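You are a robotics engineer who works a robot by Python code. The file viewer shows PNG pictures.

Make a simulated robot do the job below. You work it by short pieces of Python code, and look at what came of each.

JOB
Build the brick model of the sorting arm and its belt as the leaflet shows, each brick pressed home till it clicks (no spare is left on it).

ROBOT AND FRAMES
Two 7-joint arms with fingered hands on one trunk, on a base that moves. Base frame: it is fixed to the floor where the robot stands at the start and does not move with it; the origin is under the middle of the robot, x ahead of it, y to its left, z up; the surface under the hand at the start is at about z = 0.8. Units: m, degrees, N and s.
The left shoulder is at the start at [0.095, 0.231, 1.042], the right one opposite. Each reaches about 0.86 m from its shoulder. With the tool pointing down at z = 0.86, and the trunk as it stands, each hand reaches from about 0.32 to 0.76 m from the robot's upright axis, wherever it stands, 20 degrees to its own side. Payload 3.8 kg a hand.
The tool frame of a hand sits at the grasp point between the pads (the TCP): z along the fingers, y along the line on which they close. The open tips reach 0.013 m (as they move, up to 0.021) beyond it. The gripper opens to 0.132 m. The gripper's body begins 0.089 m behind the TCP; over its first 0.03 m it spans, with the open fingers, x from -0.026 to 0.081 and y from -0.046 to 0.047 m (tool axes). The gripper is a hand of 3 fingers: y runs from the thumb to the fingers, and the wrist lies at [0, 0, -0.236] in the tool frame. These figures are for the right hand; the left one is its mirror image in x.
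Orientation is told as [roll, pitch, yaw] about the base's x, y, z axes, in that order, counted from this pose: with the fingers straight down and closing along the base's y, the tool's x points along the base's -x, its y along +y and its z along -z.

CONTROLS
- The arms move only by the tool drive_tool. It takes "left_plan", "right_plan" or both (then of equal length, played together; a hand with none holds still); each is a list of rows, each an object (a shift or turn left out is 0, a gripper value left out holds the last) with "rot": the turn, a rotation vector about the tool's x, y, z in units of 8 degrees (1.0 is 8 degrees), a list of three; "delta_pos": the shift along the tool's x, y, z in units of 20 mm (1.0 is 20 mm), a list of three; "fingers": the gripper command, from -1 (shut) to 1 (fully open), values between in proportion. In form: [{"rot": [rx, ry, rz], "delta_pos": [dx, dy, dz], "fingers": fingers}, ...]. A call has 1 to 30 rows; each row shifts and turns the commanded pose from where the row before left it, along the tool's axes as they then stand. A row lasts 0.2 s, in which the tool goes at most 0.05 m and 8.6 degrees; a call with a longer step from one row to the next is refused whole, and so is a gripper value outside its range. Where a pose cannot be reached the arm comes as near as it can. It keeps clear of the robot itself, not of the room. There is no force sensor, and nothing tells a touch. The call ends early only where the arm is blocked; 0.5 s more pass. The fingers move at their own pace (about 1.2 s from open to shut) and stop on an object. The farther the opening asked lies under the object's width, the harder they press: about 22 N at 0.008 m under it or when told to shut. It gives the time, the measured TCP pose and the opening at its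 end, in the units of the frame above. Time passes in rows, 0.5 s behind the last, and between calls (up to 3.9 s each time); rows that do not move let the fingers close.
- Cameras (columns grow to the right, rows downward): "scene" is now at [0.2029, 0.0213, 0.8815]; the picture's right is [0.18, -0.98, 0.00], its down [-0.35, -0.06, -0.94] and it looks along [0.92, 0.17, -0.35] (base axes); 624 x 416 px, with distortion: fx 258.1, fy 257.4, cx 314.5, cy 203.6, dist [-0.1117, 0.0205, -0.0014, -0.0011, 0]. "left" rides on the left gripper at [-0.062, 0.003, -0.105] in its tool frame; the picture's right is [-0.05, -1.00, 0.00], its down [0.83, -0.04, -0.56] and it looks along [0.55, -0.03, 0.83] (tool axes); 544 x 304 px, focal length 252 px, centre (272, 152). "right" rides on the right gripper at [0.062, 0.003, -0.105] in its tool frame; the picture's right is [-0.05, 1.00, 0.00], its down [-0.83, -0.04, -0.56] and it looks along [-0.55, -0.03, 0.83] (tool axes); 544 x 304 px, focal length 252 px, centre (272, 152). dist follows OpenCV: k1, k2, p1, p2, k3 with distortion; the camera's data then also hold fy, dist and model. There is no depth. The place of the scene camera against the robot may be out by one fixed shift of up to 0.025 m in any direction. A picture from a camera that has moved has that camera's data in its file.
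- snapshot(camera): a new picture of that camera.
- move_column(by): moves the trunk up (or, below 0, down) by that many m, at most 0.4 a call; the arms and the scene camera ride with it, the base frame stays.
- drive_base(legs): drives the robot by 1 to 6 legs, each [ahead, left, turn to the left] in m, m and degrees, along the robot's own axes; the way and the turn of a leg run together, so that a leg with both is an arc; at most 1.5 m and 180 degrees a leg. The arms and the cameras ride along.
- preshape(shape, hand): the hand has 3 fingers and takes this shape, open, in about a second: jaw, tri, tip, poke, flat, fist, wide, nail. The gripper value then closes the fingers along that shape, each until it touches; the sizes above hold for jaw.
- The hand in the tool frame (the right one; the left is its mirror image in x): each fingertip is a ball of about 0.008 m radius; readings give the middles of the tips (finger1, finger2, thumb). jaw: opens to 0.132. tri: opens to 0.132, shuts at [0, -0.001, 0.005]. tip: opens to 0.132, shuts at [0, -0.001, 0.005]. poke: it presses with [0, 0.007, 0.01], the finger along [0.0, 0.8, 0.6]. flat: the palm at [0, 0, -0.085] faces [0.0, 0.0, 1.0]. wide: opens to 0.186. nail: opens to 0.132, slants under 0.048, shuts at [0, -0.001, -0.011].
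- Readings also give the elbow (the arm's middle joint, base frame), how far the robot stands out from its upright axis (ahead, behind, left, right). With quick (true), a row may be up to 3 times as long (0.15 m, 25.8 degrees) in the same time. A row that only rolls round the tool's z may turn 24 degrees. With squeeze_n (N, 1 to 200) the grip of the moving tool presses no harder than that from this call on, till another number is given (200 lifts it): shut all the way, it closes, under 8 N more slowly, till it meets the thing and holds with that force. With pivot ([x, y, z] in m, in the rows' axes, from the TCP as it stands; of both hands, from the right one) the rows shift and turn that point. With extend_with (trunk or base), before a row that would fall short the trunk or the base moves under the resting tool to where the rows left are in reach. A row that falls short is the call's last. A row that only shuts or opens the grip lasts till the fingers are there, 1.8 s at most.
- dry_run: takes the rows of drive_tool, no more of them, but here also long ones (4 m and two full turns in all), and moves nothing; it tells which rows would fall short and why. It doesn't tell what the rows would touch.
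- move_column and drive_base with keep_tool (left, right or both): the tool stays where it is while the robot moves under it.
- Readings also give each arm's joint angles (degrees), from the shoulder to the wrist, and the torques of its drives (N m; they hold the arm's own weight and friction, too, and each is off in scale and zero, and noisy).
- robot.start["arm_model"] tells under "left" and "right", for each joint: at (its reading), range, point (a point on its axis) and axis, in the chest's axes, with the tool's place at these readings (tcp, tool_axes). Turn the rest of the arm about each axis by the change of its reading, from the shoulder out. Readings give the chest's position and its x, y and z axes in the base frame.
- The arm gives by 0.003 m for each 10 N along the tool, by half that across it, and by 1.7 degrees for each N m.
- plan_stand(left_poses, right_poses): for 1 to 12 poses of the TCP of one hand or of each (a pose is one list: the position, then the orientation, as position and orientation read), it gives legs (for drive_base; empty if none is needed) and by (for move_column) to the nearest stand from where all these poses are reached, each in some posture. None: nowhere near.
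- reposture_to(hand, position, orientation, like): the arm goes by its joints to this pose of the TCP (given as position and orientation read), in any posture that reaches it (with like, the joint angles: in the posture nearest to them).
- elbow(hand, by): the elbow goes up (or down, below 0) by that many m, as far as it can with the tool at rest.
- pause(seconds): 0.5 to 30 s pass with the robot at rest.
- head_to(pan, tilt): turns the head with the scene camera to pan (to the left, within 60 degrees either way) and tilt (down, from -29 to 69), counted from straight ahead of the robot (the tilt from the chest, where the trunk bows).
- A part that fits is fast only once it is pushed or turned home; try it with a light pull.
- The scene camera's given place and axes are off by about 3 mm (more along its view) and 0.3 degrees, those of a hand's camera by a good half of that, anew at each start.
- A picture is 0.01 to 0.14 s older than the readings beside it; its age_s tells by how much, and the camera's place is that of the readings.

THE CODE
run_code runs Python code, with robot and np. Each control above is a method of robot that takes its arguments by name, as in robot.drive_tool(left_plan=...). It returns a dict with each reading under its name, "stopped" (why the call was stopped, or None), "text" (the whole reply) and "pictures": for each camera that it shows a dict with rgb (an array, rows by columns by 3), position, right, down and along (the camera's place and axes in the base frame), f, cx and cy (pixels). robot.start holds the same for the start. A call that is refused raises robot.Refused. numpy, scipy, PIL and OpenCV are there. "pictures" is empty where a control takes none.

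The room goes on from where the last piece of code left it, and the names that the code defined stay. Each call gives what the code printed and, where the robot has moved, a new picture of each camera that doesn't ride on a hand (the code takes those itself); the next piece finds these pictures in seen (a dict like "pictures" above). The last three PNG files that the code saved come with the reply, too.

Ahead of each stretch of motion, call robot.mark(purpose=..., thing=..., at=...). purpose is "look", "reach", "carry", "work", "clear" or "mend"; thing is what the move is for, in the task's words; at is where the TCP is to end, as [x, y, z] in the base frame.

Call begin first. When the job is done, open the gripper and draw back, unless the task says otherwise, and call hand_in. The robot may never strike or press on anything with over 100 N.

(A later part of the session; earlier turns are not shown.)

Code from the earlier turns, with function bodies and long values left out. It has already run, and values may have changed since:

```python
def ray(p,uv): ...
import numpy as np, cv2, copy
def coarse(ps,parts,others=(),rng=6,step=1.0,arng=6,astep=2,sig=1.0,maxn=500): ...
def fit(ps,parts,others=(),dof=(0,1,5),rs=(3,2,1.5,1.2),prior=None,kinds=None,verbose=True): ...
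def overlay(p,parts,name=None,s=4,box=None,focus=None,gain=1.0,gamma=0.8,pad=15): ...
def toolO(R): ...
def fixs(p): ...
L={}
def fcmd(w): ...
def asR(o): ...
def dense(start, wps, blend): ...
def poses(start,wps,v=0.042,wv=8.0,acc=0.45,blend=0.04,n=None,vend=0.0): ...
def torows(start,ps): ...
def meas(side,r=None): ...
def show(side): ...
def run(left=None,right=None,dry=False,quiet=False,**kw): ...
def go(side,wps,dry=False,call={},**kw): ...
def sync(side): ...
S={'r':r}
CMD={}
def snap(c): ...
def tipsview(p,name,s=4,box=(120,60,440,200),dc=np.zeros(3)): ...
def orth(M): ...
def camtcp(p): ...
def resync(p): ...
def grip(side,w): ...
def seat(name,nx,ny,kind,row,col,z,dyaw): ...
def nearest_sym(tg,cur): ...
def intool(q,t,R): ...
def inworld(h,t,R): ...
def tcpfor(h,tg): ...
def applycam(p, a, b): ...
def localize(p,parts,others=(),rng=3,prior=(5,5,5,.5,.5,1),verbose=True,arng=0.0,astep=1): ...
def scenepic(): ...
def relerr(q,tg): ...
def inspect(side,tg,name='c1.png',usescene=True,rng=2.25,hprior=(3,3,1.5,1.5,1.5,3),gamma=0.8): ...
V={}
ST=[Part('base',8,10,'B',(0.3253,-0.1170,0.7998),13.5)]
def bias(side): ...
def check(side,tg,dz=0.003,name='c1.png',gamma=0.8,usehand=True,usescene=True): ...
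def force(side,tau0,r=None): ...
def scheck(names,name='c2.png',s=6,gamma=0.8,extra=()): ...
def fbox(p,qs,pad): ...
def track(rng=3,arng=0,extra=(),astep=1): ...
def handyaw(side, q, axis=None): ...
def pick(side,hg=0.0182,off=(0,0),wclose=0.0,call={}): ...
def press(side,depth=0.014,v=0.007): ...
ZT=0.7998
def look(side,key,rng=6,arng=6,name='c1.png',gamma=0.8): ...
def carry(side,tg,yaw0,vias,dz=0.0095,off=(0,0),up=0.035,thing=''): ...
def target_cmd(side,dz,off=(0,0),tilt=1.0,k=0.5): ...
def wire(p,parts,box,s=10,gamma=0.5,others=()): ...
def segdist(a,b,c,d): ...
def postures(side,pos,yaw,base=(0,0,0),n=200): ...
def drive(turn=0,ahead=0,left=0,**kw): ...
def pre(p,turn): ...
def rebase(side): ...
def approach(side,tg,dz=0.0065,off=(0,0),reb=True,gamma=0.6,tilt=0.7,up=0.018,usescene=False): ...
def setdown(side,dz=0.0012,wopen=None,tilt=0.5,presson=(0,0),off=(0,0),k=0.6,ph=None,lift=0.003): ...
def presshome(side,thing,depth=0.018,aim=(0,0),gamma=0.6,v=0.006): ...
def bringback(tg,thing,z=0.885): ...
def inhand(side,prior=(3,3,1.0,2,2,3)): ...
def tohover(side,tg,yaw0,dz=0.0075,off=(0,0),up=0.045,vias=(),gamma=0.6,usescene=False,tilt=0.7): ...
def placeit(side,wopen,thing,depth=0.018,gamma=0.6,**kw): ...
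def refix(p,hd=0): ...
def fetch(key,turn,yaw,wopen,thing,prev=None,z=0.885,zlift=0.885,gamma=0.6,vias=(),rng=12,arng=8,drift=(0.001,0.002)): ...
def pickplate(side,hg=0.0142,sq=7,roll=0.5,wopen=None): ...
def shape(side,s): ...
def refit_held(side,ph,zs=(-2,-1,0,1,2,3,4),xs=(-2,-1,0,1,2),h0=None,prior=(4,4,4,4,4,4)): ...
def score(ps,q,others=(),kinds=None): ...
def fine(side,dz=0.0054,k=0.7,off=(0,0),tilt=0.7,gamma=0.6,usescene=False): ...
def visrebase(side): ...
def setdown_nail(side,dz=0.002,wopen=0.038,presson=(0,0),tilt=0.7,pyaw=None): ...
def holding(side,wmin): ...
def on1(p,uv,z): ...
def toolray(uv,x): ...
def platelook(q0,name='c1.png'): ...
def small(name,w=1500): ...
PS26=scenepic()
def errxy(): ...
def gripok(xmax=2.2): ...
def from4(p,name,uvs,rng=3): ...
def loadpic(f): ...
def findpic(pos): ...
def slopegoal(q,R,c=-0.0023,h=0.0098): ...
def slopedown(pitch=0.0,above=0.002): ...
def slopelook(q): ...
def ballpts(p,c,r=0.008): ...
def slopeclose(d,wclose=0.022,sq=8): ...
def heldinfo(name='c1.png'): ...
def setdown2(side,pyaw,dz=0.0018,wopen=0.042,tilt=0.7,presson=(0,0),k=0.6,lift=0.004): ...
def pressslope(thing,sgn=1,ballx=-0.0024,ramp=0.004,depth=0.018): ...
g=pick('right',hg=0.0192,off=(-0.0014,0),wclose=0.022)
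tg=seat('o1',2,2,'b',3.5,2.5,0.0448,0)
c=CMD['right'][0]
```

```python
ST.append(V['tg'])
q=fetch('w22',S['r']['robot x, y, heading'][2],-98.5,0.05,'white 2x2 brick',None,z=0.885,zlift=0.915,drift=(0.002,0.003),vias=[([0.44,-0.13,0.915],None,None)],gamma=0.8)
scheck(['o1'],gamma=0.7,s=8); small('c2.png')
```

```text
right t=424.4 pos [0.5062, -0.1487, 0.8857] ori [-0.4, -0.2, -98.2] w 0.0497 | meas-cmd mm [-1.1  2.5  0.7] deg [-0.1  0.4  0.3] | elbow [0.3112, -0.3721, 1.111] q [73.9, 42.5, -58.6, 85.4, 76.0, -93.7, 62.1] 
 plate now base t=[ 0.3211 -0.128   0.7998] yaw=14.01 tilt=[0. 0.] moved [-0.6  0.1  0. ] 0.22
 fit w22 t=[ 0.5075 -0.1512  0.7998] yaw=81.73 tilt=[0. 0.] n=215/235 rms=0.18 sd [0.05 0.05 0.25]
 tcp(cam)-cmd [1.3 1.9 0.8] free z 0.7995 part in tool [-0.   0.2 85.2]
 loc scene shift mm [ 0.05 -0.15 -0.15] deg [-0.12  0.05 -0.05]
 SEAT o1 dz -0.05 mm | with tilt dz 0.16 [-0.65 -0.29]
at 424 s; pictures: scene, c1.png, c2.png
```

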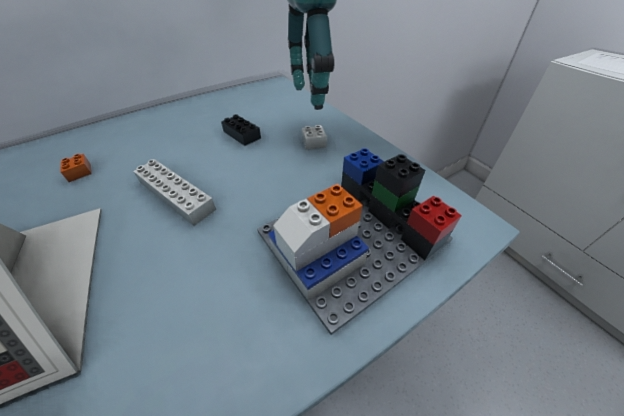

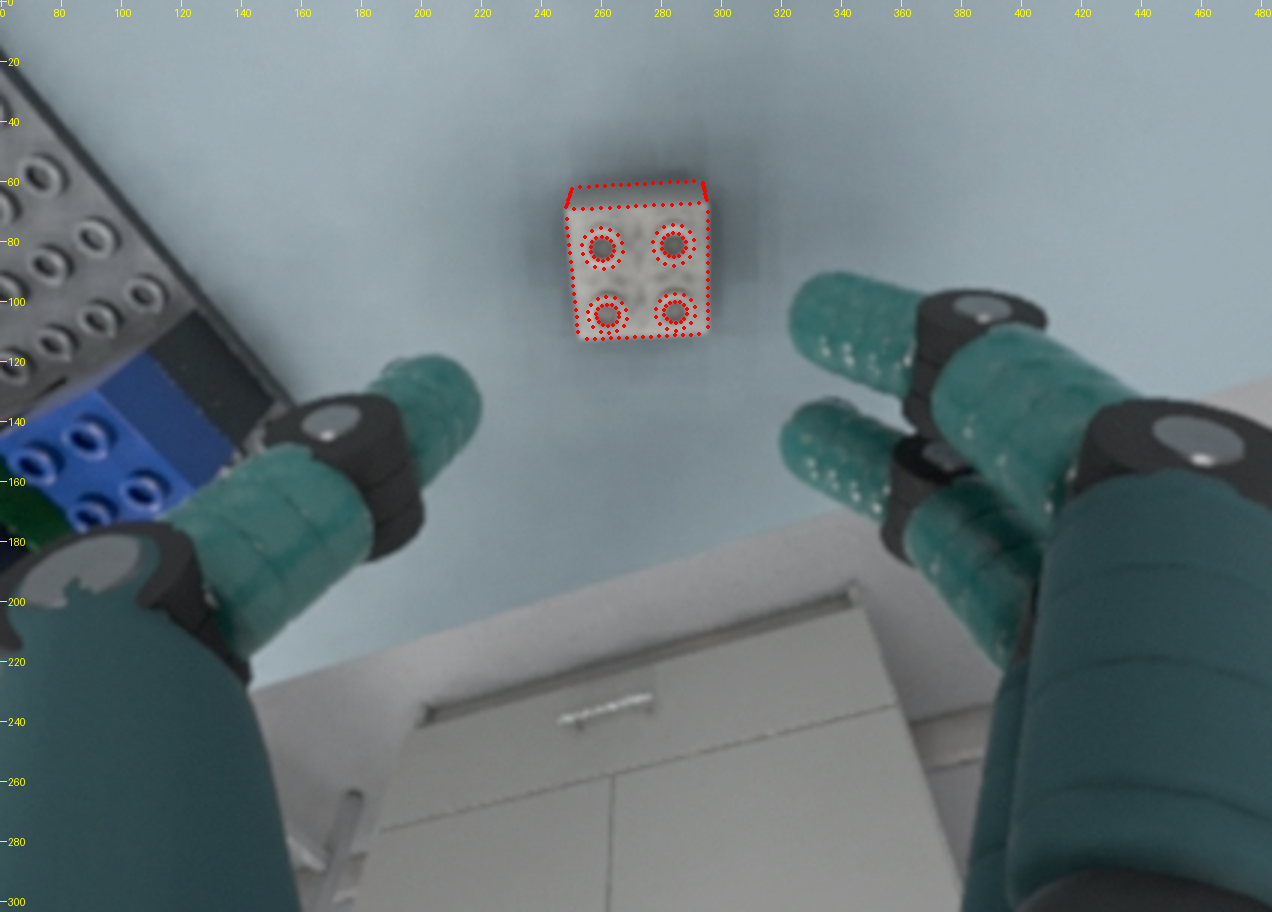

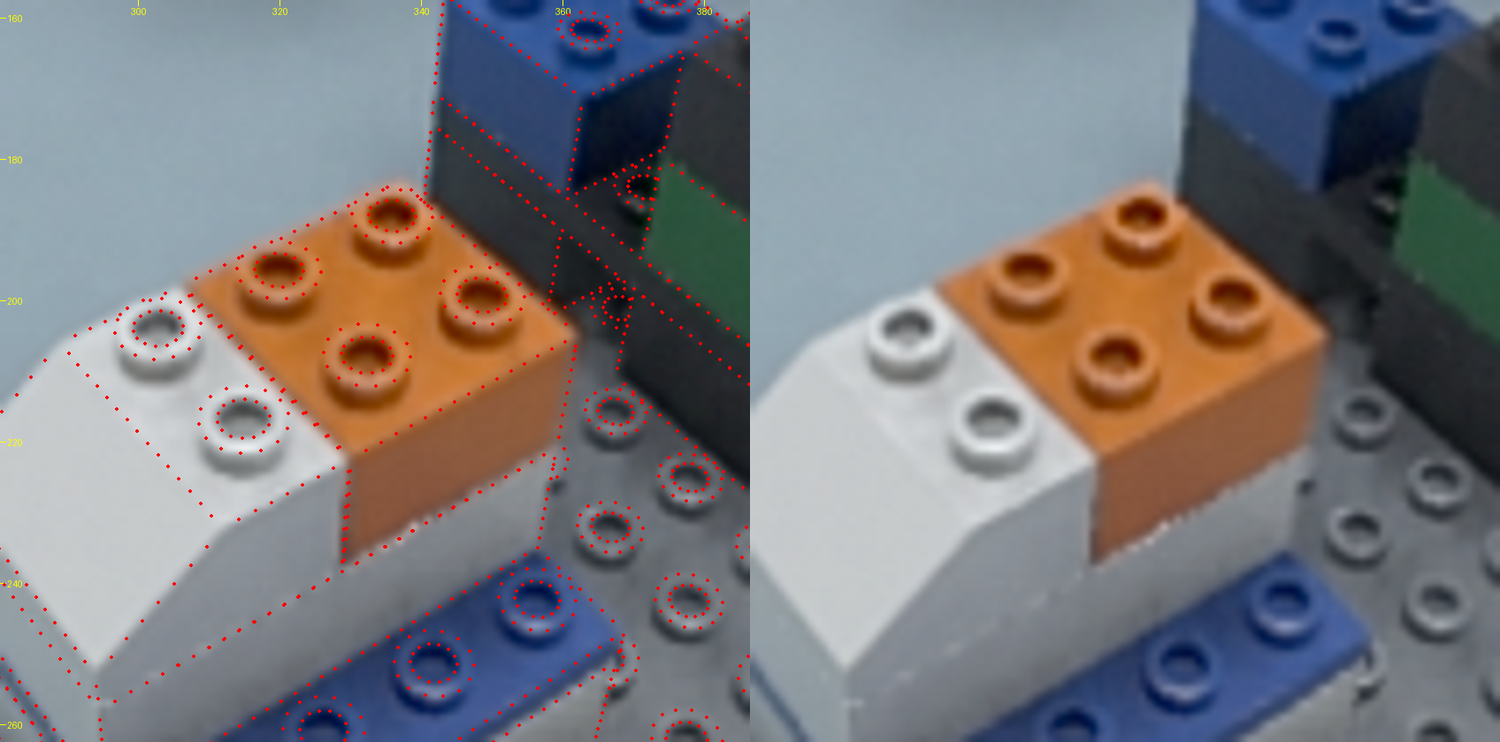

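```python
def picknear(key,gamma=0.7,**kw):
    c0=CMD['right'][0].copy(); rebase('right'); d=CMD['right'][0]-c0; look('right',key,rng=6,arng=4,gamma=gamma)
    g=pick('right',**kw); overlay(V['gph'],[g],'c3.png',3,box=[120,0,420,260],gamma=gamma); c=CMD['right']; CMD['right']=(c[0]-d,c[1],c[2]); return g
g=picknear('w22',0.8,hg=0.0178,off=(-0.0005,0),wclose=0.022); gripok()
tg=seat('w22',2,2,'b',3.5,2.5,0.064,0); robot.mark(purpose="carry", thing="white 2x2 brick", at=[float(x) for x in tg.t+[0,0,0.02]])
c=CMD['right'][0]
q=tohover('right',tg,-76,dz=0.0068,up=0.035,vias=[([c[0]-0.01,c[1]+0.005,0.915],None,None)],usescene=True,gamma=0.8); small('c1.png')
```

```text
rebase [0.3 2.1 0.8]
 fit w22 t=[ 0.5077 -0.1503  0.7998] yaw=81.74 tilt=[0. 0.] n=219/235 rms=0.19 sd [0.05 0.05 0.25]
 tcp(cam)-cmd [ 1.  -0.2  0. ] free z 0.8001 part in tool [-1.3  0.2 86. ]
right t=426.7 pos [0.5083, -0.1502, 0.8168] ori [-0.3, -0.2, -98.2] w 0.0295 | meas-cmd mm [ 0.7  0.6 -0.8] deg [-0.2  0.3  0.1] | elbow [0.3024, -0.3651, 1.0806] q [69.6, 39.8, -62.6, 81.1, 71.8, -86.6, 60.1] 
 tips [[0.0117, 0.0218, 0.0039], [-0.0121, 0.0203, 0.0048], [-0.0011, -0.0227, 0.003]]
 fit w22 t=[ 0.5071 -0.1506  0.8001] yaw=80.77 tilt=[0.78 0.16] n=208/211 rms=0.26 sd [0.14 0.17 0.24 0.25 0.35 0.24]
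 held [-0.93 -0.86 15.8 ] [0.22 0.5 ]
 in hand [-0.82 -0.9  15.65] tilt [0.16 0.66]
right t=429.6 pos [0.3158, -0.0937, 0.8925] ori [0.3, 0.3, -74.8] w 0.0288 | meas-cmd mm [ 1.7  2.3 -0.2] deg [0.1 0.2 0.1] | elbow [0.2947, -0.3902, 1.0944] q [69.2, 44.8, -62.2, 127.3, 75.3, -98.1, 76.6] 
 loc right shift mm [-0.31  2.2   0.25] deg [ 0.07  0.03 -0.01]
 hand only: err v,w,z mm [1.28 1.03 6.12] deg [0.17 0.52 0.12]
 loc scene shift mm [-0.07 -0.05 -0.19] deg [-0.1   0.14 -0.07]
 fit w22 t=[ 0.3143 -0.0958  0.8757] yaw=103.96 tilt=[ 0.75 -0.03] n=373/395 rms=0.27 sd [0.11 0.1  0.1  0.23 0.31 0.21]
 both     : err v,w,z mm [1.2  0.95 5.9 ] deg [ 0.21  0.72 -0.06]
 in hand [-0.85 -1.14 15.97] change [-0.03 -0.24  0.32] [0.33 0.26 0.16]
 tcp(vis)-cmd [ 1.01  1.32 -0.98] [-0.04  0.18  0.1 ]
at 430 s; pictures: scene, c3.png, c1.png
```

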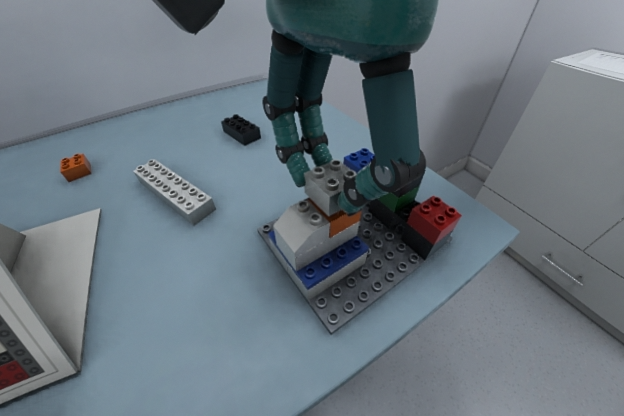

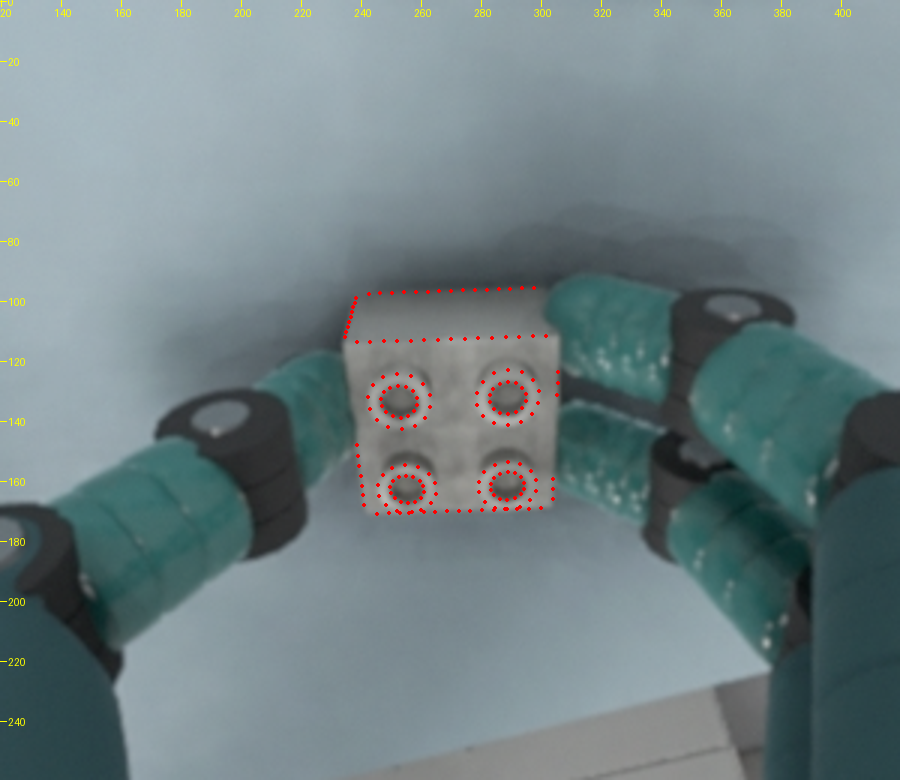

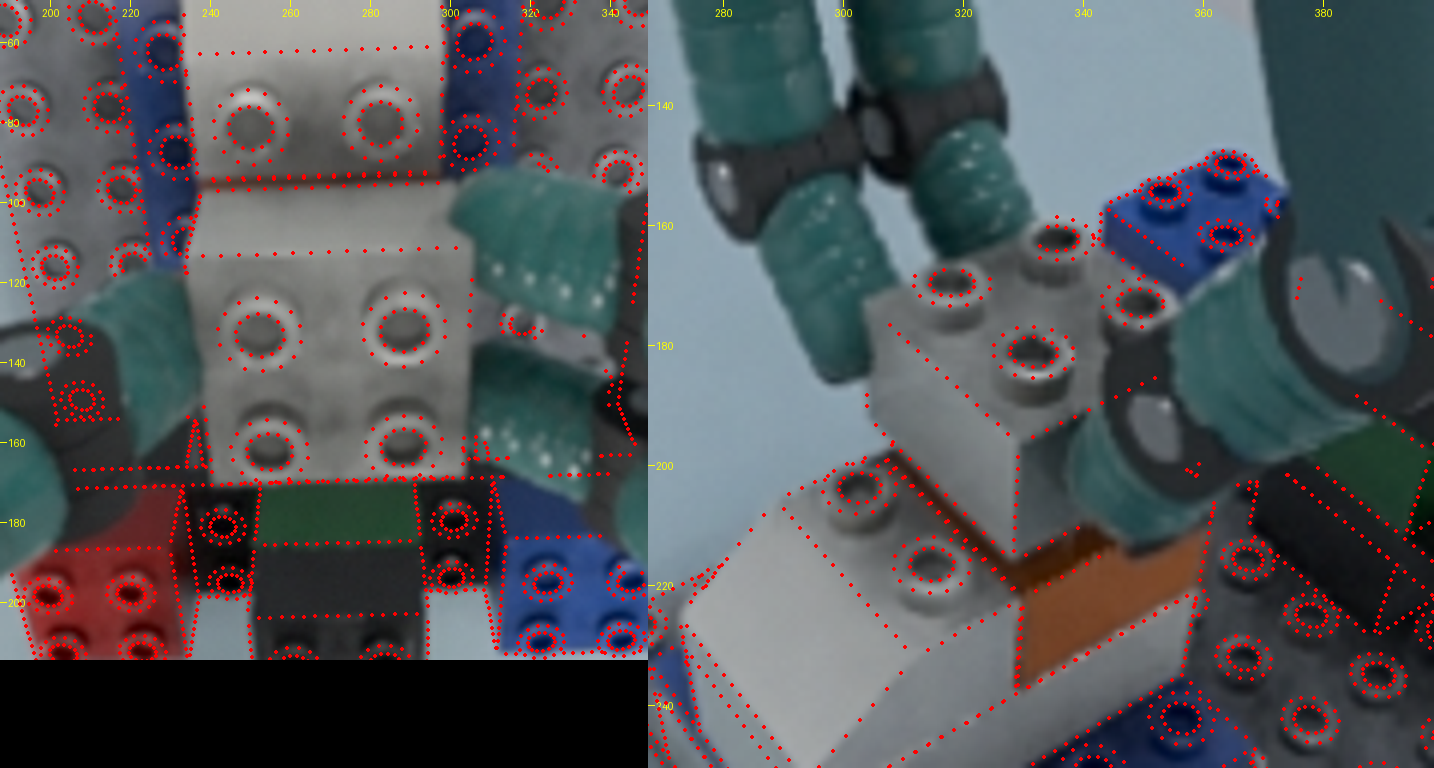

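```python
q=fine('right',dz=0.0055,k=0.7,usescene=True,gamma=0.8)
if errxy()<0.95:
    visrebase('right'); q=placeit('right',0.042,'white 2x2 brick',depth=0.0172,gamma=0.8)
small('c1.png'); small('c3.png')
```

```text
right t=430.4 pos [0.3144, -0.0936, 0.8913] ori [0.6, -0.2, -74.7] w 0.0288 | meas-cmd mm [ 1.   3.2 -0.8] deg [-0.2  0.3  0.1] | elbow [0.2947, -0.3902, 1.0944] q [69.2, 44.8, -62.4, 127.8, 74.8, -98.2, 77.1] 
 loc right shift mm [ 1.7   2.67 -0.28] deg [0.11 0.07 0.01]
 hand only: err v,w,z mm [0.26 0.49 5.81] deg [-0.15  0.25  0.05]
 loc scene shift mm [ 0.03 -0.1  -0.12] deg [-0.1   0.12 -0.07]
 fit w22 t=[ 0.3135 -0.0964  0.8756] yaw=104.03 tilt=[0.07 0.07] n=372/393 rms=0.25 sd [0.11 0.1  0.1  0.23 0.31 0.21]
 both     : err v,w,z mm [0.3  0.5  5.76] deg [-0.05  0.08  0.02]
 in hand [-0.82 -1.08 15.91] change [ 0.03  0.06 -0.06] [-0.21  0.06 -0.12]
 tcp(vis)-cmd [ 0.77  1.49 -0.61] [-0.23  0.21 -0.  ]
right t=435.9 pos [0.3117, -0.097, 0.913] ori [-0.1, -0.2, -74.7] w 0.0 | meas-cmd mm [0.7 0.5 0.4] deg [-0.2  0.   0.1] | elbow [0.2965, -0.3903, 1.1039] q [71.0, 45.5, -60.2, 128.8, 78.8, -100.0, 78.1] 
 CHECK w22 z0 3.5 err mm [ 0.01 -0.12  3.51] deg [ 0.14 -0.32  0.  ] | tcp above seat [-2.5 -0.6 42.8] tcp(vis)-cmd [ 0.1 -0.7  0. ]
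 recentre [ 0.3  0.8 -0. ]
right t=437.7 pos [0.3144, -0.0962, 0.9011] ori [0.7, -0.2, -74.9] w 0.0 | meas-cmd mm [ 3.   0.5 14.1] deg [-0.  -0.7 -0.1] | elbow [0.2968, -0.3926, 1.0982] q [69.8, 45.2, -61.2, 128.2, 76.2, -99.1, 77.4] 
 force [ 4.3 -4.  37.3] [[0.0126, 0.0013, 0.0025], [-0.0121, -0.0011, 0.0032], [-0.0004, -0.0009, -0.0006]]
 CHECK w22 z0 0.0 err mm [ 0.01 -0.    0.15] deg [-0.42 -0.35 -0.2 ] | tcp above seat [ 0.8 -0.2 31.4] tcp(vis)-cmd [ 2.9 -0.3 14.2]
 tip centre above part top: 9.4 (10.0-10.9 when home)
at 438 s; pictures: scene, c3.png, c1.png
```

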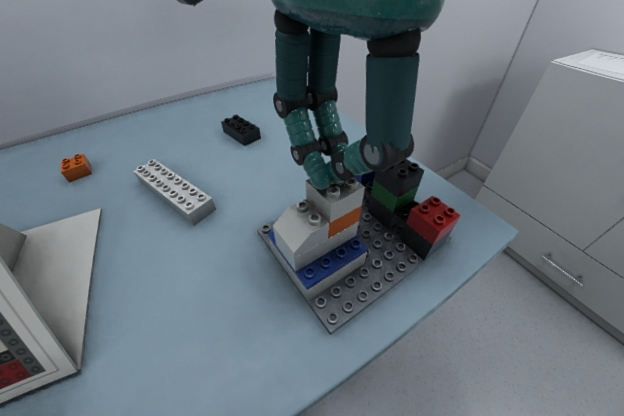

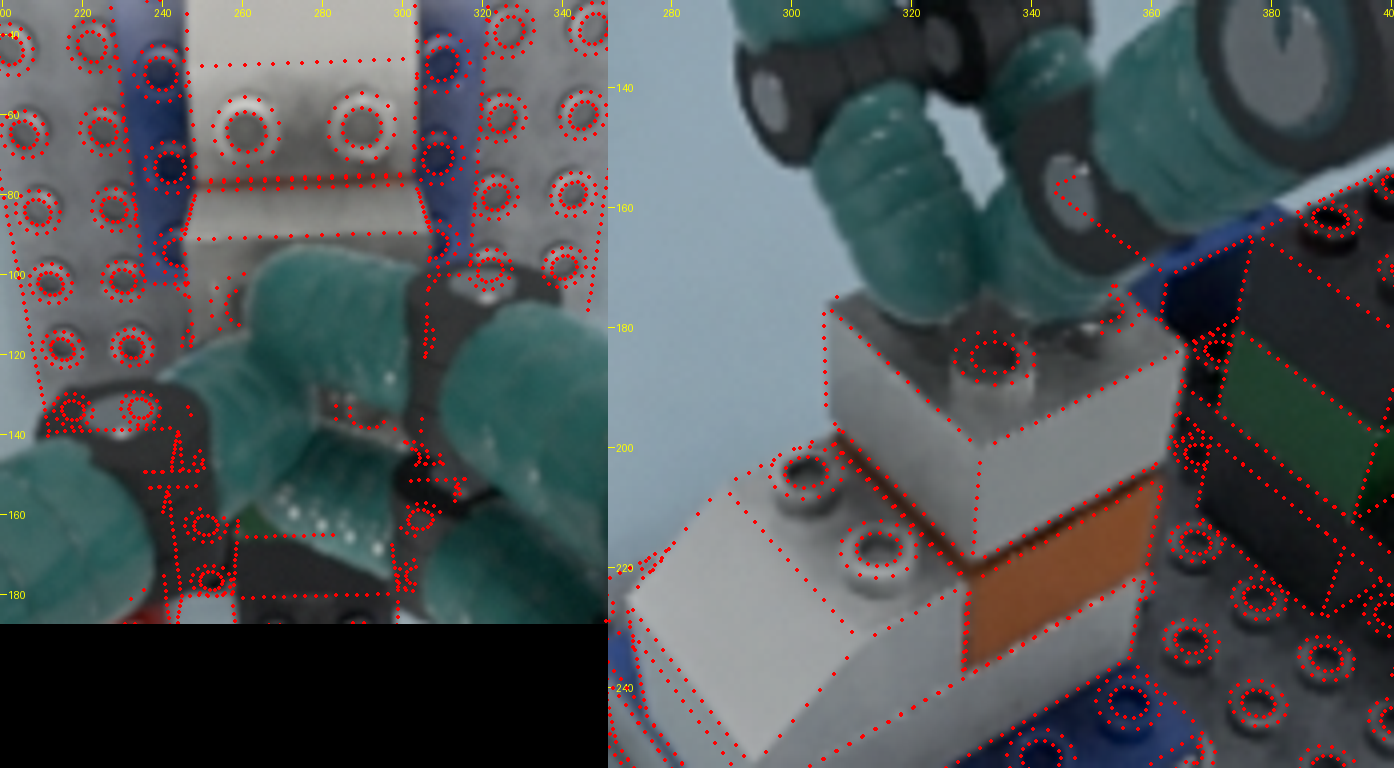

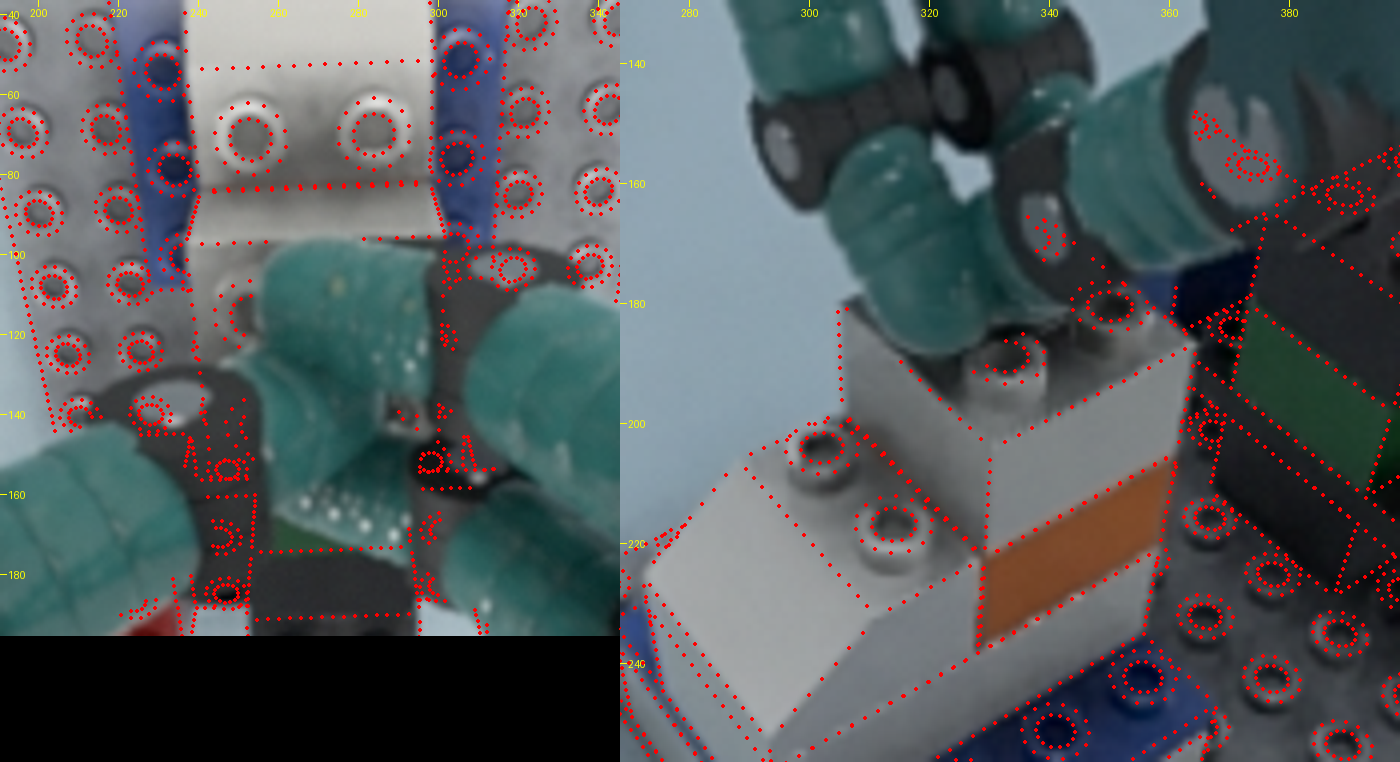

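```python
ST.append(V['tg'])
p_=findpic([0.669,-0.134,0.976]); t,R=camtcp(p_)
def toolray2(p,uv,x):
    t,R=camtcp(p); d=R.T@np.array(ray(p,np.array(uv,float))).reshape(3); o=R.T@(np.array(p['position'])-t); return np.round((o+d*(x-o[0])/d[0])*1e3,1)
print(p_['read']['right_fingertips'])
for nm,uv,x in (('f distal cap',(383,102),0.0215),('f distal rim outer',(404,107),0.0215),('f distal rim inner',(362,104),0.0215),('f mid cap',(454,145),0.0235),('t distal cap',(173,140),0.0105),('t mid cap',(90,189),0.0125)): print(nm,toolray2(p_,uv,x))
y_=L['yellow']; print('leaflet foot from yellow',[np.round(y_.R.T@(on1(PS26,uv,ZT)-y_.t)*1e3,1) for uv in ((252,288),(200,285),(120,280))])
c=CMD['right']
for yaw in (4.8,-85):
    ps_=poses(c,[(c[0]+[0,0,0.045],None,None),([0.25,0.06,0.91],None,None),([0.228,0.152,0.875],yaw,0.042),([0.233,0.154,0.818],None,None)])
    run(right=ps_,dry=True)
print(robot.plan_stand(right_poses=[[0.233,0.154,0.818,0,0,4.8],[0.233,0.154,0.88,0,0,4.8],[0.214,0.214,0.813,0,0,37],[0.333,-0.175,0.88,0,0,14]])['text'])
```

```text
[[0.0121, 0.0306, 0.0056], [-0.0119, 0.0304, 0.0048], [0.0001, -0.0318, 0.0034]]
f distal cap [ 21.5  44.  -12.7]
f distal rim outer [ 21.5  49.8 -18.2]
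f distal rim inner [ 21.5  35.7 -13.7]
f mid cap [ 23.5  49.8 -47.8]
t distal cap [ 10.5 -40.7 -15.8]
t mid cap [ 12.5 -55.6 -47. ]
leaflet foot from yellow [array([ 39.6, -37. ,   0. ]), array([40.2, 10.8,  0. ]), array([40.2, 90.7,  0. ])]
dry N=14: every row is in reach
right fingertips at the last pose, as now bent (base frame): [[0.221, 0.156, 0.816], [0.245, 0.156, 0.815], [0.233, 0.155, 0.818]]
dry N=11: every row is in reach
right fingertips at the last pose, as now bent (base frame): [[0.233, 0.168, 0.816], [0.233, 0.144, 0.815], [0.232, 0.156, 0.818]]
legs: []
by: -0.1
at 438 s; pictures: scene
```

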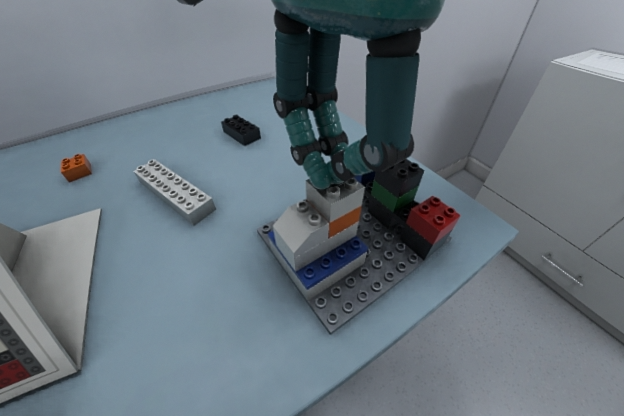

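```python
def leave(drift,zlift):
    c=CMD['right']; dr=np.array([drift[0],drift[1],0]); up=c[0]+dr+[0,0,0.016]
    return [(c[0]+dr*0.4+[0,0,0.005],c[1],c[2]),(up,c[1],c[2])],([up[0],up[1],max(zlift,up[2]+0.02)],toolO(c[1])[2],c[2])
q0=L['yellow']; robot.mark(purpose="reach", thing="yellow 2x2 brick", at=[float(q0.t[0]),float(q0.t[1]),0.818])
ps_,w0=leave((0.003,0.0),0.93)
ps_+=poses(ps_[-1],[w0,([0.292,0.035,0.92],None,None),([q0.t[0]-0.002,q0.t[1]-0.004,0.868],q0.yaw-90,0.043)],blend=0.04,acc=0.7)
run(right=ps_,dry=True); run(right=ps_)
C0=CMD['right'][0].copy(); rebase('right'); DREB=CMD['right'][0]-C0; q=look('right','yellow',rng=8,arng=4,gamma=0.8)
```

```text
dry N=11: every row is in reach
right fingertips at the last pose, as now bent (base frame): [[0.231, 0.164, 0.866], [0.231, 0.14, 0.865], [0.23, 0.152, 0.868]]
right t=440.4 pos [0.2299, 0.1518, 0.8668] ori [0.0, 0.0, -85.3] w 0.0434 | meas-cmd mm [-1.   1.5 -1.2] deg [ 0.   0.  -0.1] | elbow [0.3169, -0.1339, 1.0808] q [83.1, 0.3, -74.8, 99.0, 71.1, -95.6, 107.3] 
 rebase [-0.9  1.5 -1.7]
 fit yellow t=[0.2325 0.1629 0.7998] yaw=5.39 tilt=[0. 0.] n=225/235 rms=0.26 sd [0.05 0.05 0.23]
 tcp(cam)-cmd [ 0.1 -0.  -0.4] free z 0.7992 part in tool [10.8  3.4 66.5]
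at 440 s; pictures: scene, c1.png
```

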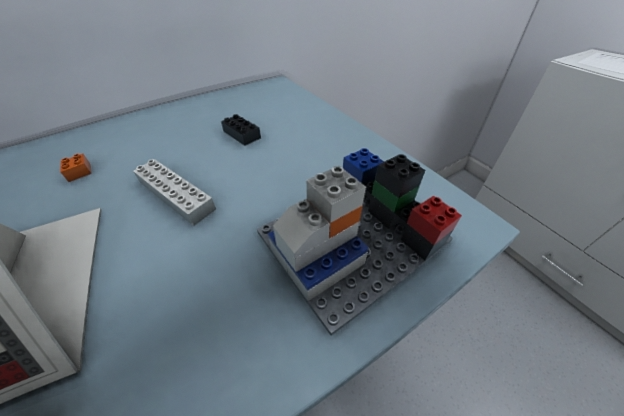

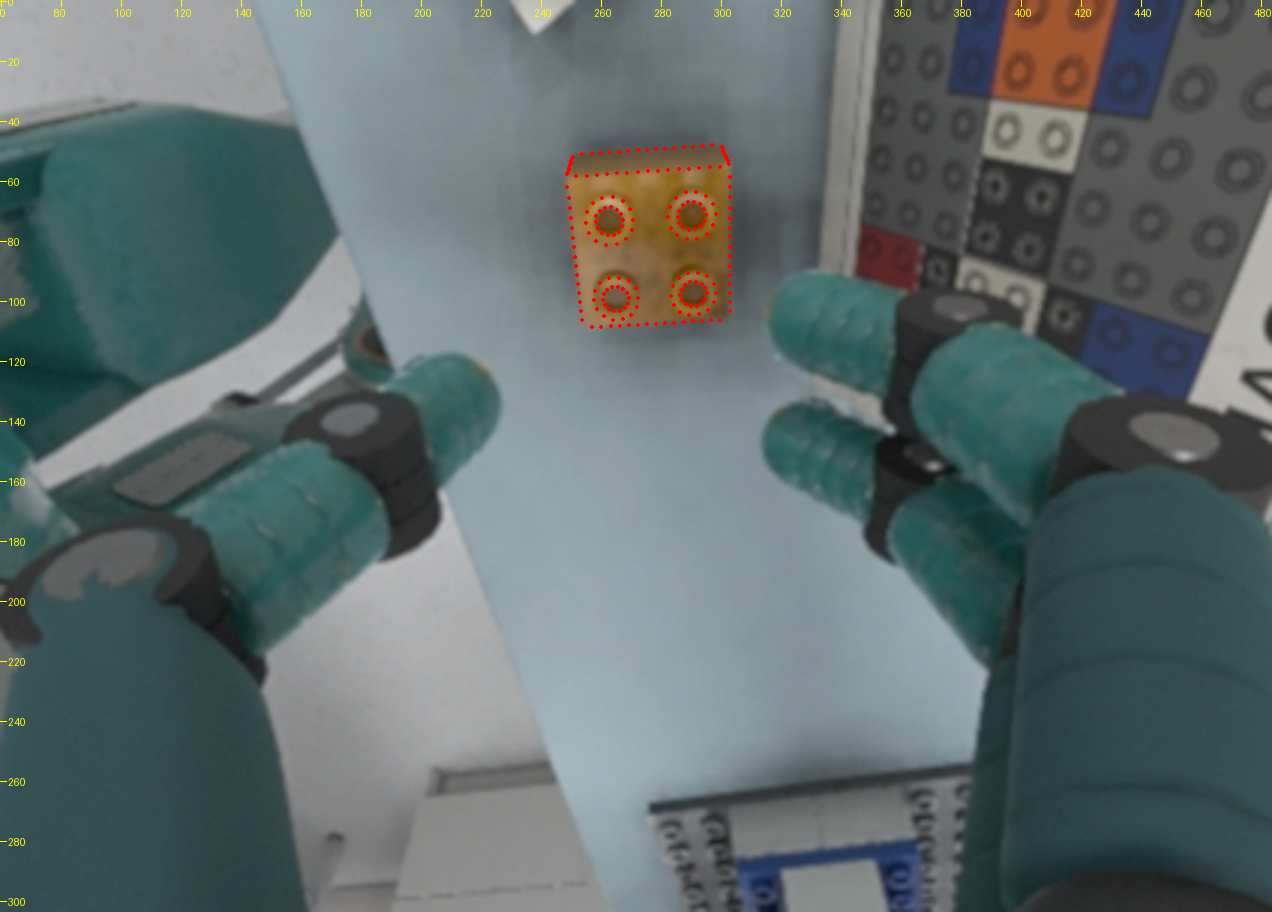

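```python
track(); scheck(['w22'],gamma=0.8,s=8); small('c2.png')
ft=[q.R.T@(on1(V['ph'],uv,ZT)-q.t)*1e3 for uv in ((337.5,10),(335,45),(332.5,85))]; print('leaflet foot',np.round(ft,1).tolist())
dy=q.t-L['yellow'].t; L['s1'].t=L['s1'].t+dy
if min(f[0] for f in ft)>38.5:
    c=CMD['right']; run(right=poses(c,[(q.t+[0,0,0.018],None,None)]),dry=True)
    g=pick('right',hg=0.0185,off=(-0.0004,-0.001),wclose=0.022); overlay(V['gph'],[g],'c3.png',3,box=[120,0,460,260],gamma=0.8); gripok()
```

```text
plate now base t=[ 0.3207 -0.1277  0.7998] yaw=14.13 tilt=[0. 0.] moved [-0.4  0.3  0. ] 0.12
 loc scene shift mm [-0.01 -0.14 -0.16] deg [-0.12  0.11 -0.07]
 SEAT w22 dz -0.01 mm | with tilt dz 0.11 [-0.03 -0.47]
leaflet foot [[38.3, 35.6, 0.0], [38.3, 16.0, 0.0], [38.5, -10.1, 0.0]]
at 440 s; pictures: c2.png
```

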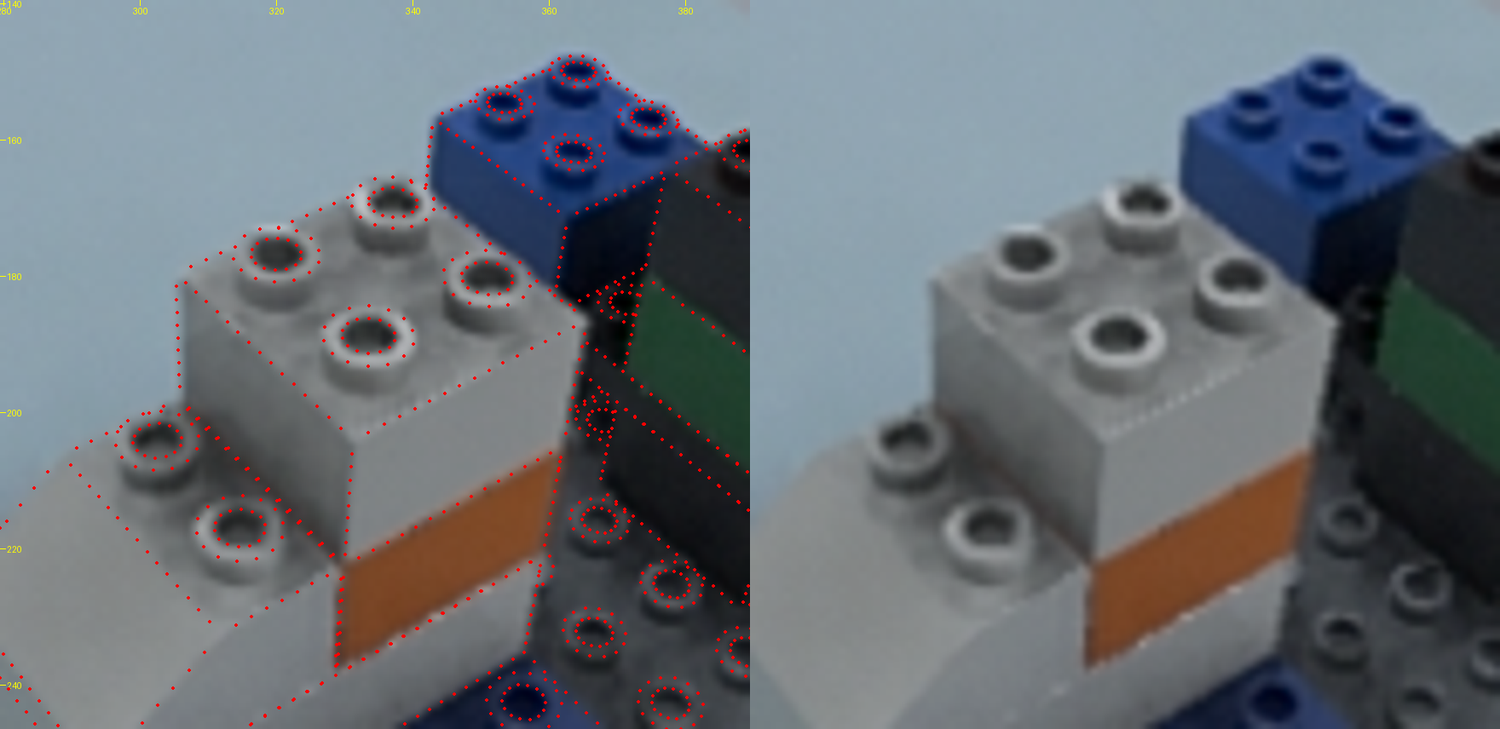

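```python
c=CMD['right']; run(right=poses(c,[(q.t+[0,0,0.018],None,None)]),dry=True)
g=pick('right',hg=0.0188,off=(-0.0004,-0.0016),wclose=0.022); overlay(V['gph'],[g],'c3.png',3,box=[120,0,460,260],gamma=0.8); gripok()
```

```text
dry N=4: every row is in reach
right fingertips at the last pose, as now bent (base frame): [[0.261, 0.177, 0.814], [0.263, 0.153, 0.814], [0.203, 0.16, 0.815]]
right t=442.8 pos [0.2305, 0.1609, 0.8203] ori [0.1, 0.0, -84.5] w 0.0285 | meas-cmd mm [-0.4 -1.4  1.7] deg [ 0.  -0.1  0.1] | elbow [0.3033, -0.1271, 1.0624] q [79.8, -1.9, -79.5, 93.5, 66.9, -91.1, 103.9] 
 tips [[0.0119, 0.0209, 0.0048], [-0.0118, 0.0213, 0.005], [0.0, -0.0216, 0.004]]
 fit yellow t=[0.23   0.161  0.7996] yaw=5.78 tilt=[-0.27  0.08] n=199/212 rms=0.31 sd [0.11 0.18 0.25 0.28 0.32 0.26]
 held [-0.1  -1.07 20.32] [ 0.09 -0.16]
at 443 s; pictures: scene, c3.png
```

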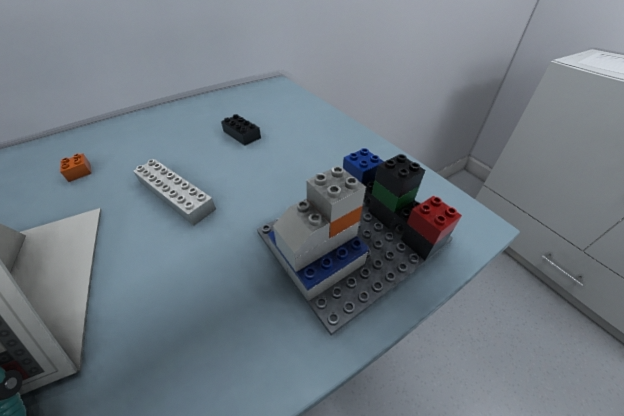

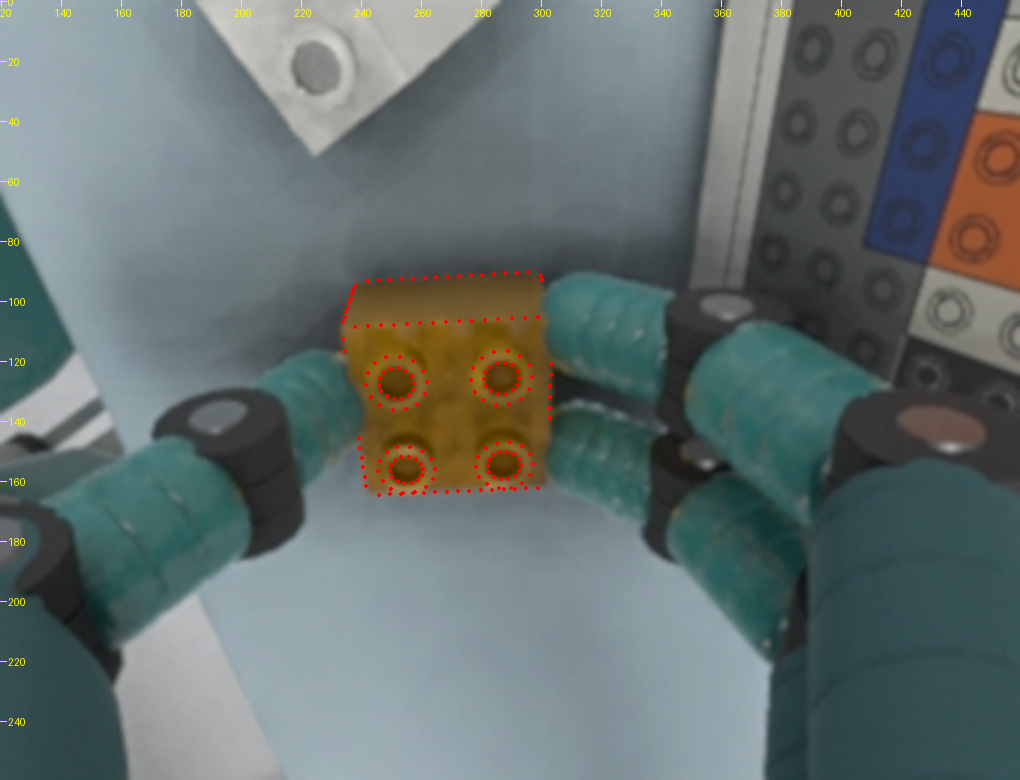

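```python
g1=fit([V['gph']],coarse([V['gph']],[L['s1']],rng=4,arng=4),dof=(0,1,5))[0]; L['s1']=g1
c=CMD['right']; CMD['right']=(c[0]-DREB,c[1],c[2]); c=CMD['right']
tg=seat('yellow',2,2,'b',3.5,7.5,0.064,0); robot.mark(purpose="carry", thing="yellow 2x2 brick", at=[float(x) for x in tg.t+[0,0,0.022]])
run(right=[(c[0]+np.array(d),c[1],c[2]) for d in ([0,0,0.003],[0,-0.001,0.010],[0,-0.003,0.018],[0.001,-0.005,0.022])],squeeze_n=10); holding('right',0.026); heldinfo()
```

```text
fit s1 t=[0.213  0.222  0.7998] yaw=37.20 tilt=[0. 0.] n=57/62 rms=0.28 sd [0.06 0.05 0.31]
right t=444.1 pos [0.2325, 0.1572, 0.8419] ori [0.1, 0.0, -84.5] w 0.0279 | meas-cmd mm [-0.4  1.4 -0.4] deg [ 0.  -0.1  0.1] | elbow [0.3111, -0.1293, 1.0754] q [82.0, -0.6, -77.6, 96.0, 69.3, -92.6, 105.0] 
 in hand [-2.0e-02 -1.1e+00  2.1e+01] tilt [-0.81  1.04]
 yaw 89.97 tips in part [[23.0, 12.2, 15.5], [23.1, -12.1, 16.4], [-20.8, 0.3, 16.6]]
at 444 s; pictures: scene, c1.png
```

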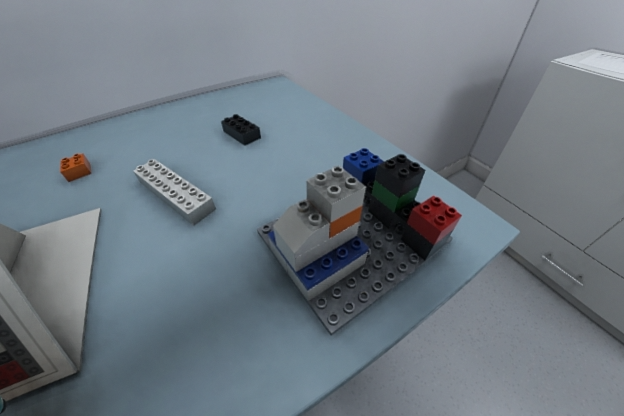

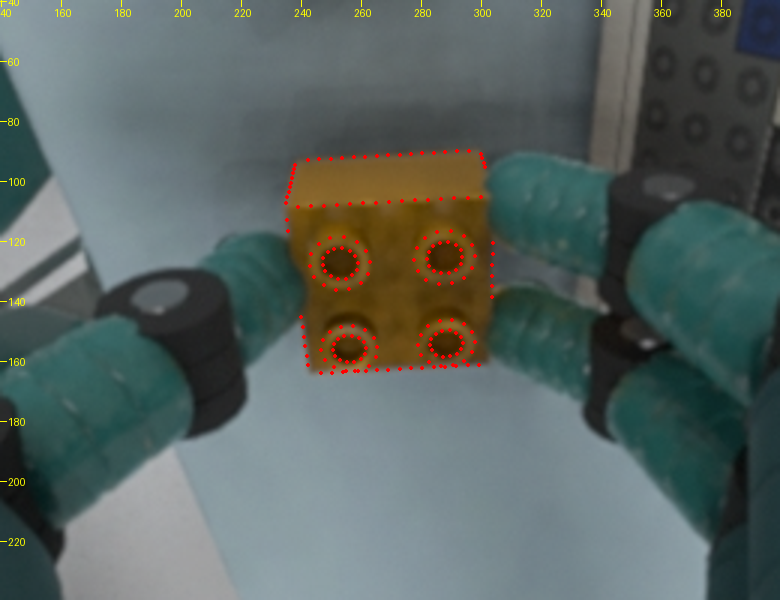

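```python
c=CMD['right'][0]
q=tohover('right',tg,-76,dz=0.0068,up=0.046,vias=[([0.243,0.115,0.885],None,None),([0.295,0.02,0.936],None,None)],usescene=True,gamma=0.7); holding('right',0.026); small('c1.png')
```

```text
in hand [-0.03 -1.12 21.08] tilt [-0.89  1.03]
right t=447.4 pos [0.3347, -0.173, 0.8988] ori [0.6, -0.8, -75.7] w 0.0279 | meas-cmd mm [1.3 0.8 0.7] deg [-0.2  0.1  0.1] | elbow [0.2578, -0.4578, 1.146] q [71.0, 61.6, -65.4, 129.6, 79.6, -89.4, 67.3] 
 loc right shift mm [0.5  0.8  0.47] deg [0.31 0.1  0.03]
 hand only: err v,w,z mm [ 0.57 -0.18  7.32] deg [-0.54  0.06 -0.05]
 loc scene shift mm [ 0.03 -0.08 -0.09] deg [-0.13  0.07 -0.07]
 fit yellow t=[ 0.333  -0.174   0.8776] yaw=14.16 tilt=[-0.16  0.44] n=388/409 rms=0.28 sd [0.11 0.11 0.1  0.25 0.3  0.24]
 both     : err v,w,z mm [0.63 0.08 7.78] deg [-0.46 -0.05  0.02]
 in hand [ 0.26 -1.14 20.46] change [ 0.29 -0.03 -0.62] [-0.48 -0.32  0.11]
 tcp(vis)-cmd [ 0.5   0.11 -0.04] [-0.42  0.01  0.13]
at 447 s; pictures: scene, c1.png
```

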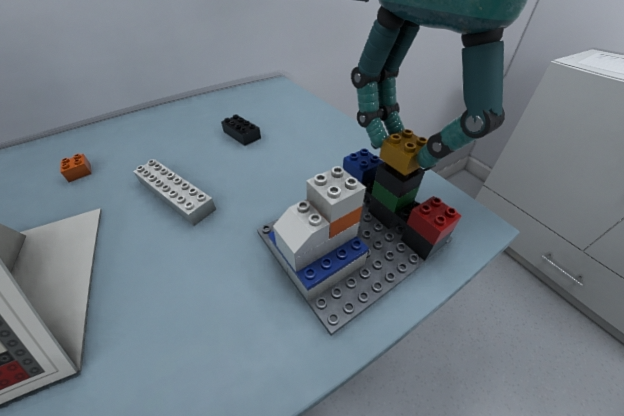

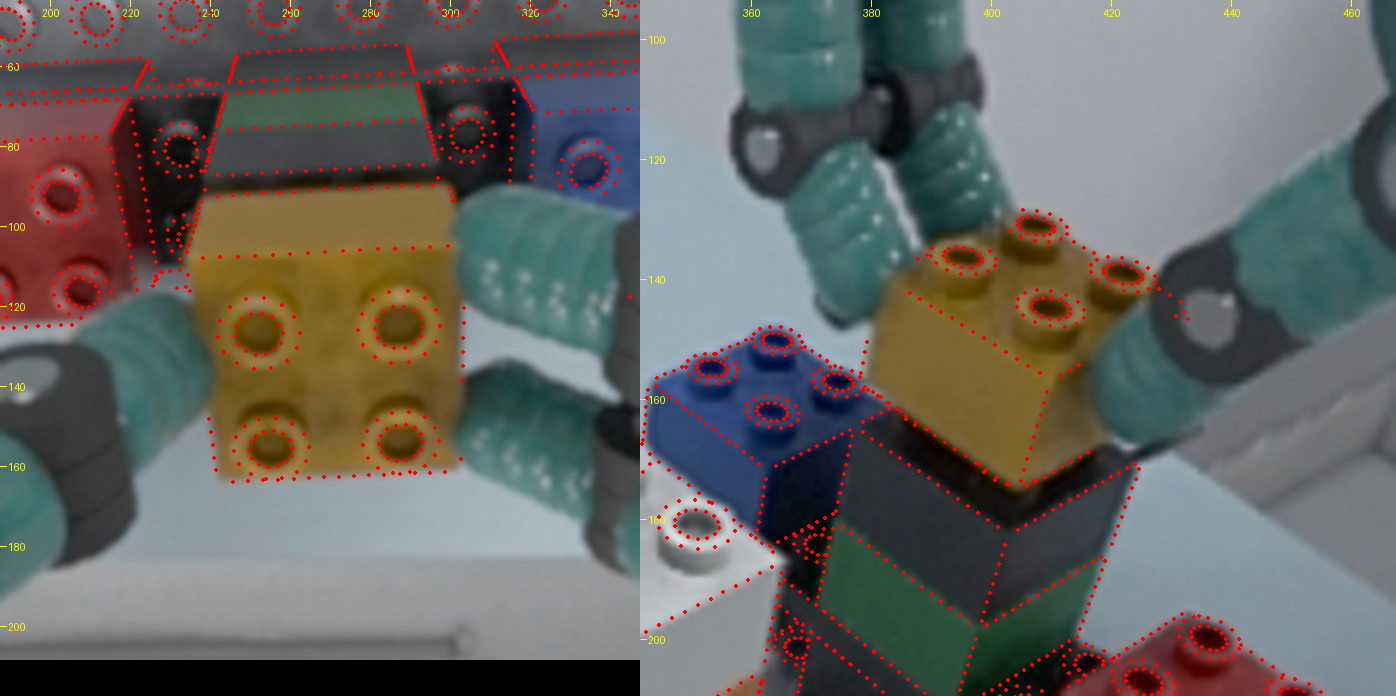

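```python
def placeit2(side,wopen,thing,depth=0.018,gamma=0.6,**kw):
    ps_=setdown(side,wopen=wopen,**kw); i=[k for k,p in enumerate(ps_) if abs(p[2]-wopen)<1e-9][0]
    run(**{side:ps_[:i+1]}); run(**{side:ps_[i+1:]},squeeze_n=200)
    q=check(side,V['tg'],gamma=gamma,name='c3.png'); e=relerr(q,V['tg'])
    if np.hypot(*e[0][:2])>0.8 or e[0][2]>4.0 or np.abs(e[1]).max()>2.5: print('NOT PRESSING'); return q
    return presshome(side,thing,depth=depth,gamma=gamma)
q=placeit2('right',0.042,'yellow 2x2 brick',depth=0.0172,gamma=0.7); small('c1.png'); small('c3.png')
```

```text
right t=449.7 pos [0.3332, -0.1729, 0.8919] ori [0.8, -0.4, -75.6] w 0.0425 | meas-cmd mm [0.1 1.2 0.2] deg [ 0.  -0.1  0.3] | elbow [0.2542, -0.461, 1.1388] q [69.9, 61.8, -65.7, 129.7, 78.3, -88.4, 67.0] 
right t=452.9 pos [0.3299, -0.1726, 0.9116] ori [-0.3, -0.3, -75.7] w 0.0 | meas-cmd mm [ 0.2  2.2 -1. ] deg [-0.4  0.2  0.2] | elbow [0.2612, -0.4636, 1.1537] q [71.9, 62.6, -63.9, 130.2, 82.7, -90.1, 67.1] 
 CHECK yellow z0 3.5 err mm [ 0.07 -0.11  3.16] deg [0.02 0.16 0.25] | tcp above seat [-2.9 -0.3 41.8] tcp(vis)-cmd [ 0.  -0.5 -1. ]
 recentre [ 0.8  0.7 -0. ]
right t=454.8 pos [0.3312, -0.1738, 0.9044] ori [0.2, -0.4, -75.4] w 0.0 | meas-cmd mm [ 0.7  0.4 17.4] deg [-0.3 -0.3  0.5] | elbow [0.2572, -0.4618, 1.1504] q [70.8, 62.1, -64.4, 129.8, 80.8, -89.5, 66.7] 
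 force [-1.8 -4.7 42. ] [[0.0116, 0.002, 0.0045], [-0.0117, 0.0017, 0.0017], [0.0001, -0.0011, 0.0]]
 CHECK yellow z0 0.0 err mm [ 0.09  0.14 -0.11] deg [0.56 0.17 0.12] | tcp above seat [-2.4  0.2 33.7] tcp(vis)-cmd [-0.4 -0.5 16.5]
 tip centre above part top: 11.4 (10.0-10.9 when home)
at 455 s; pictures: scene, c3.png, c1.png
```

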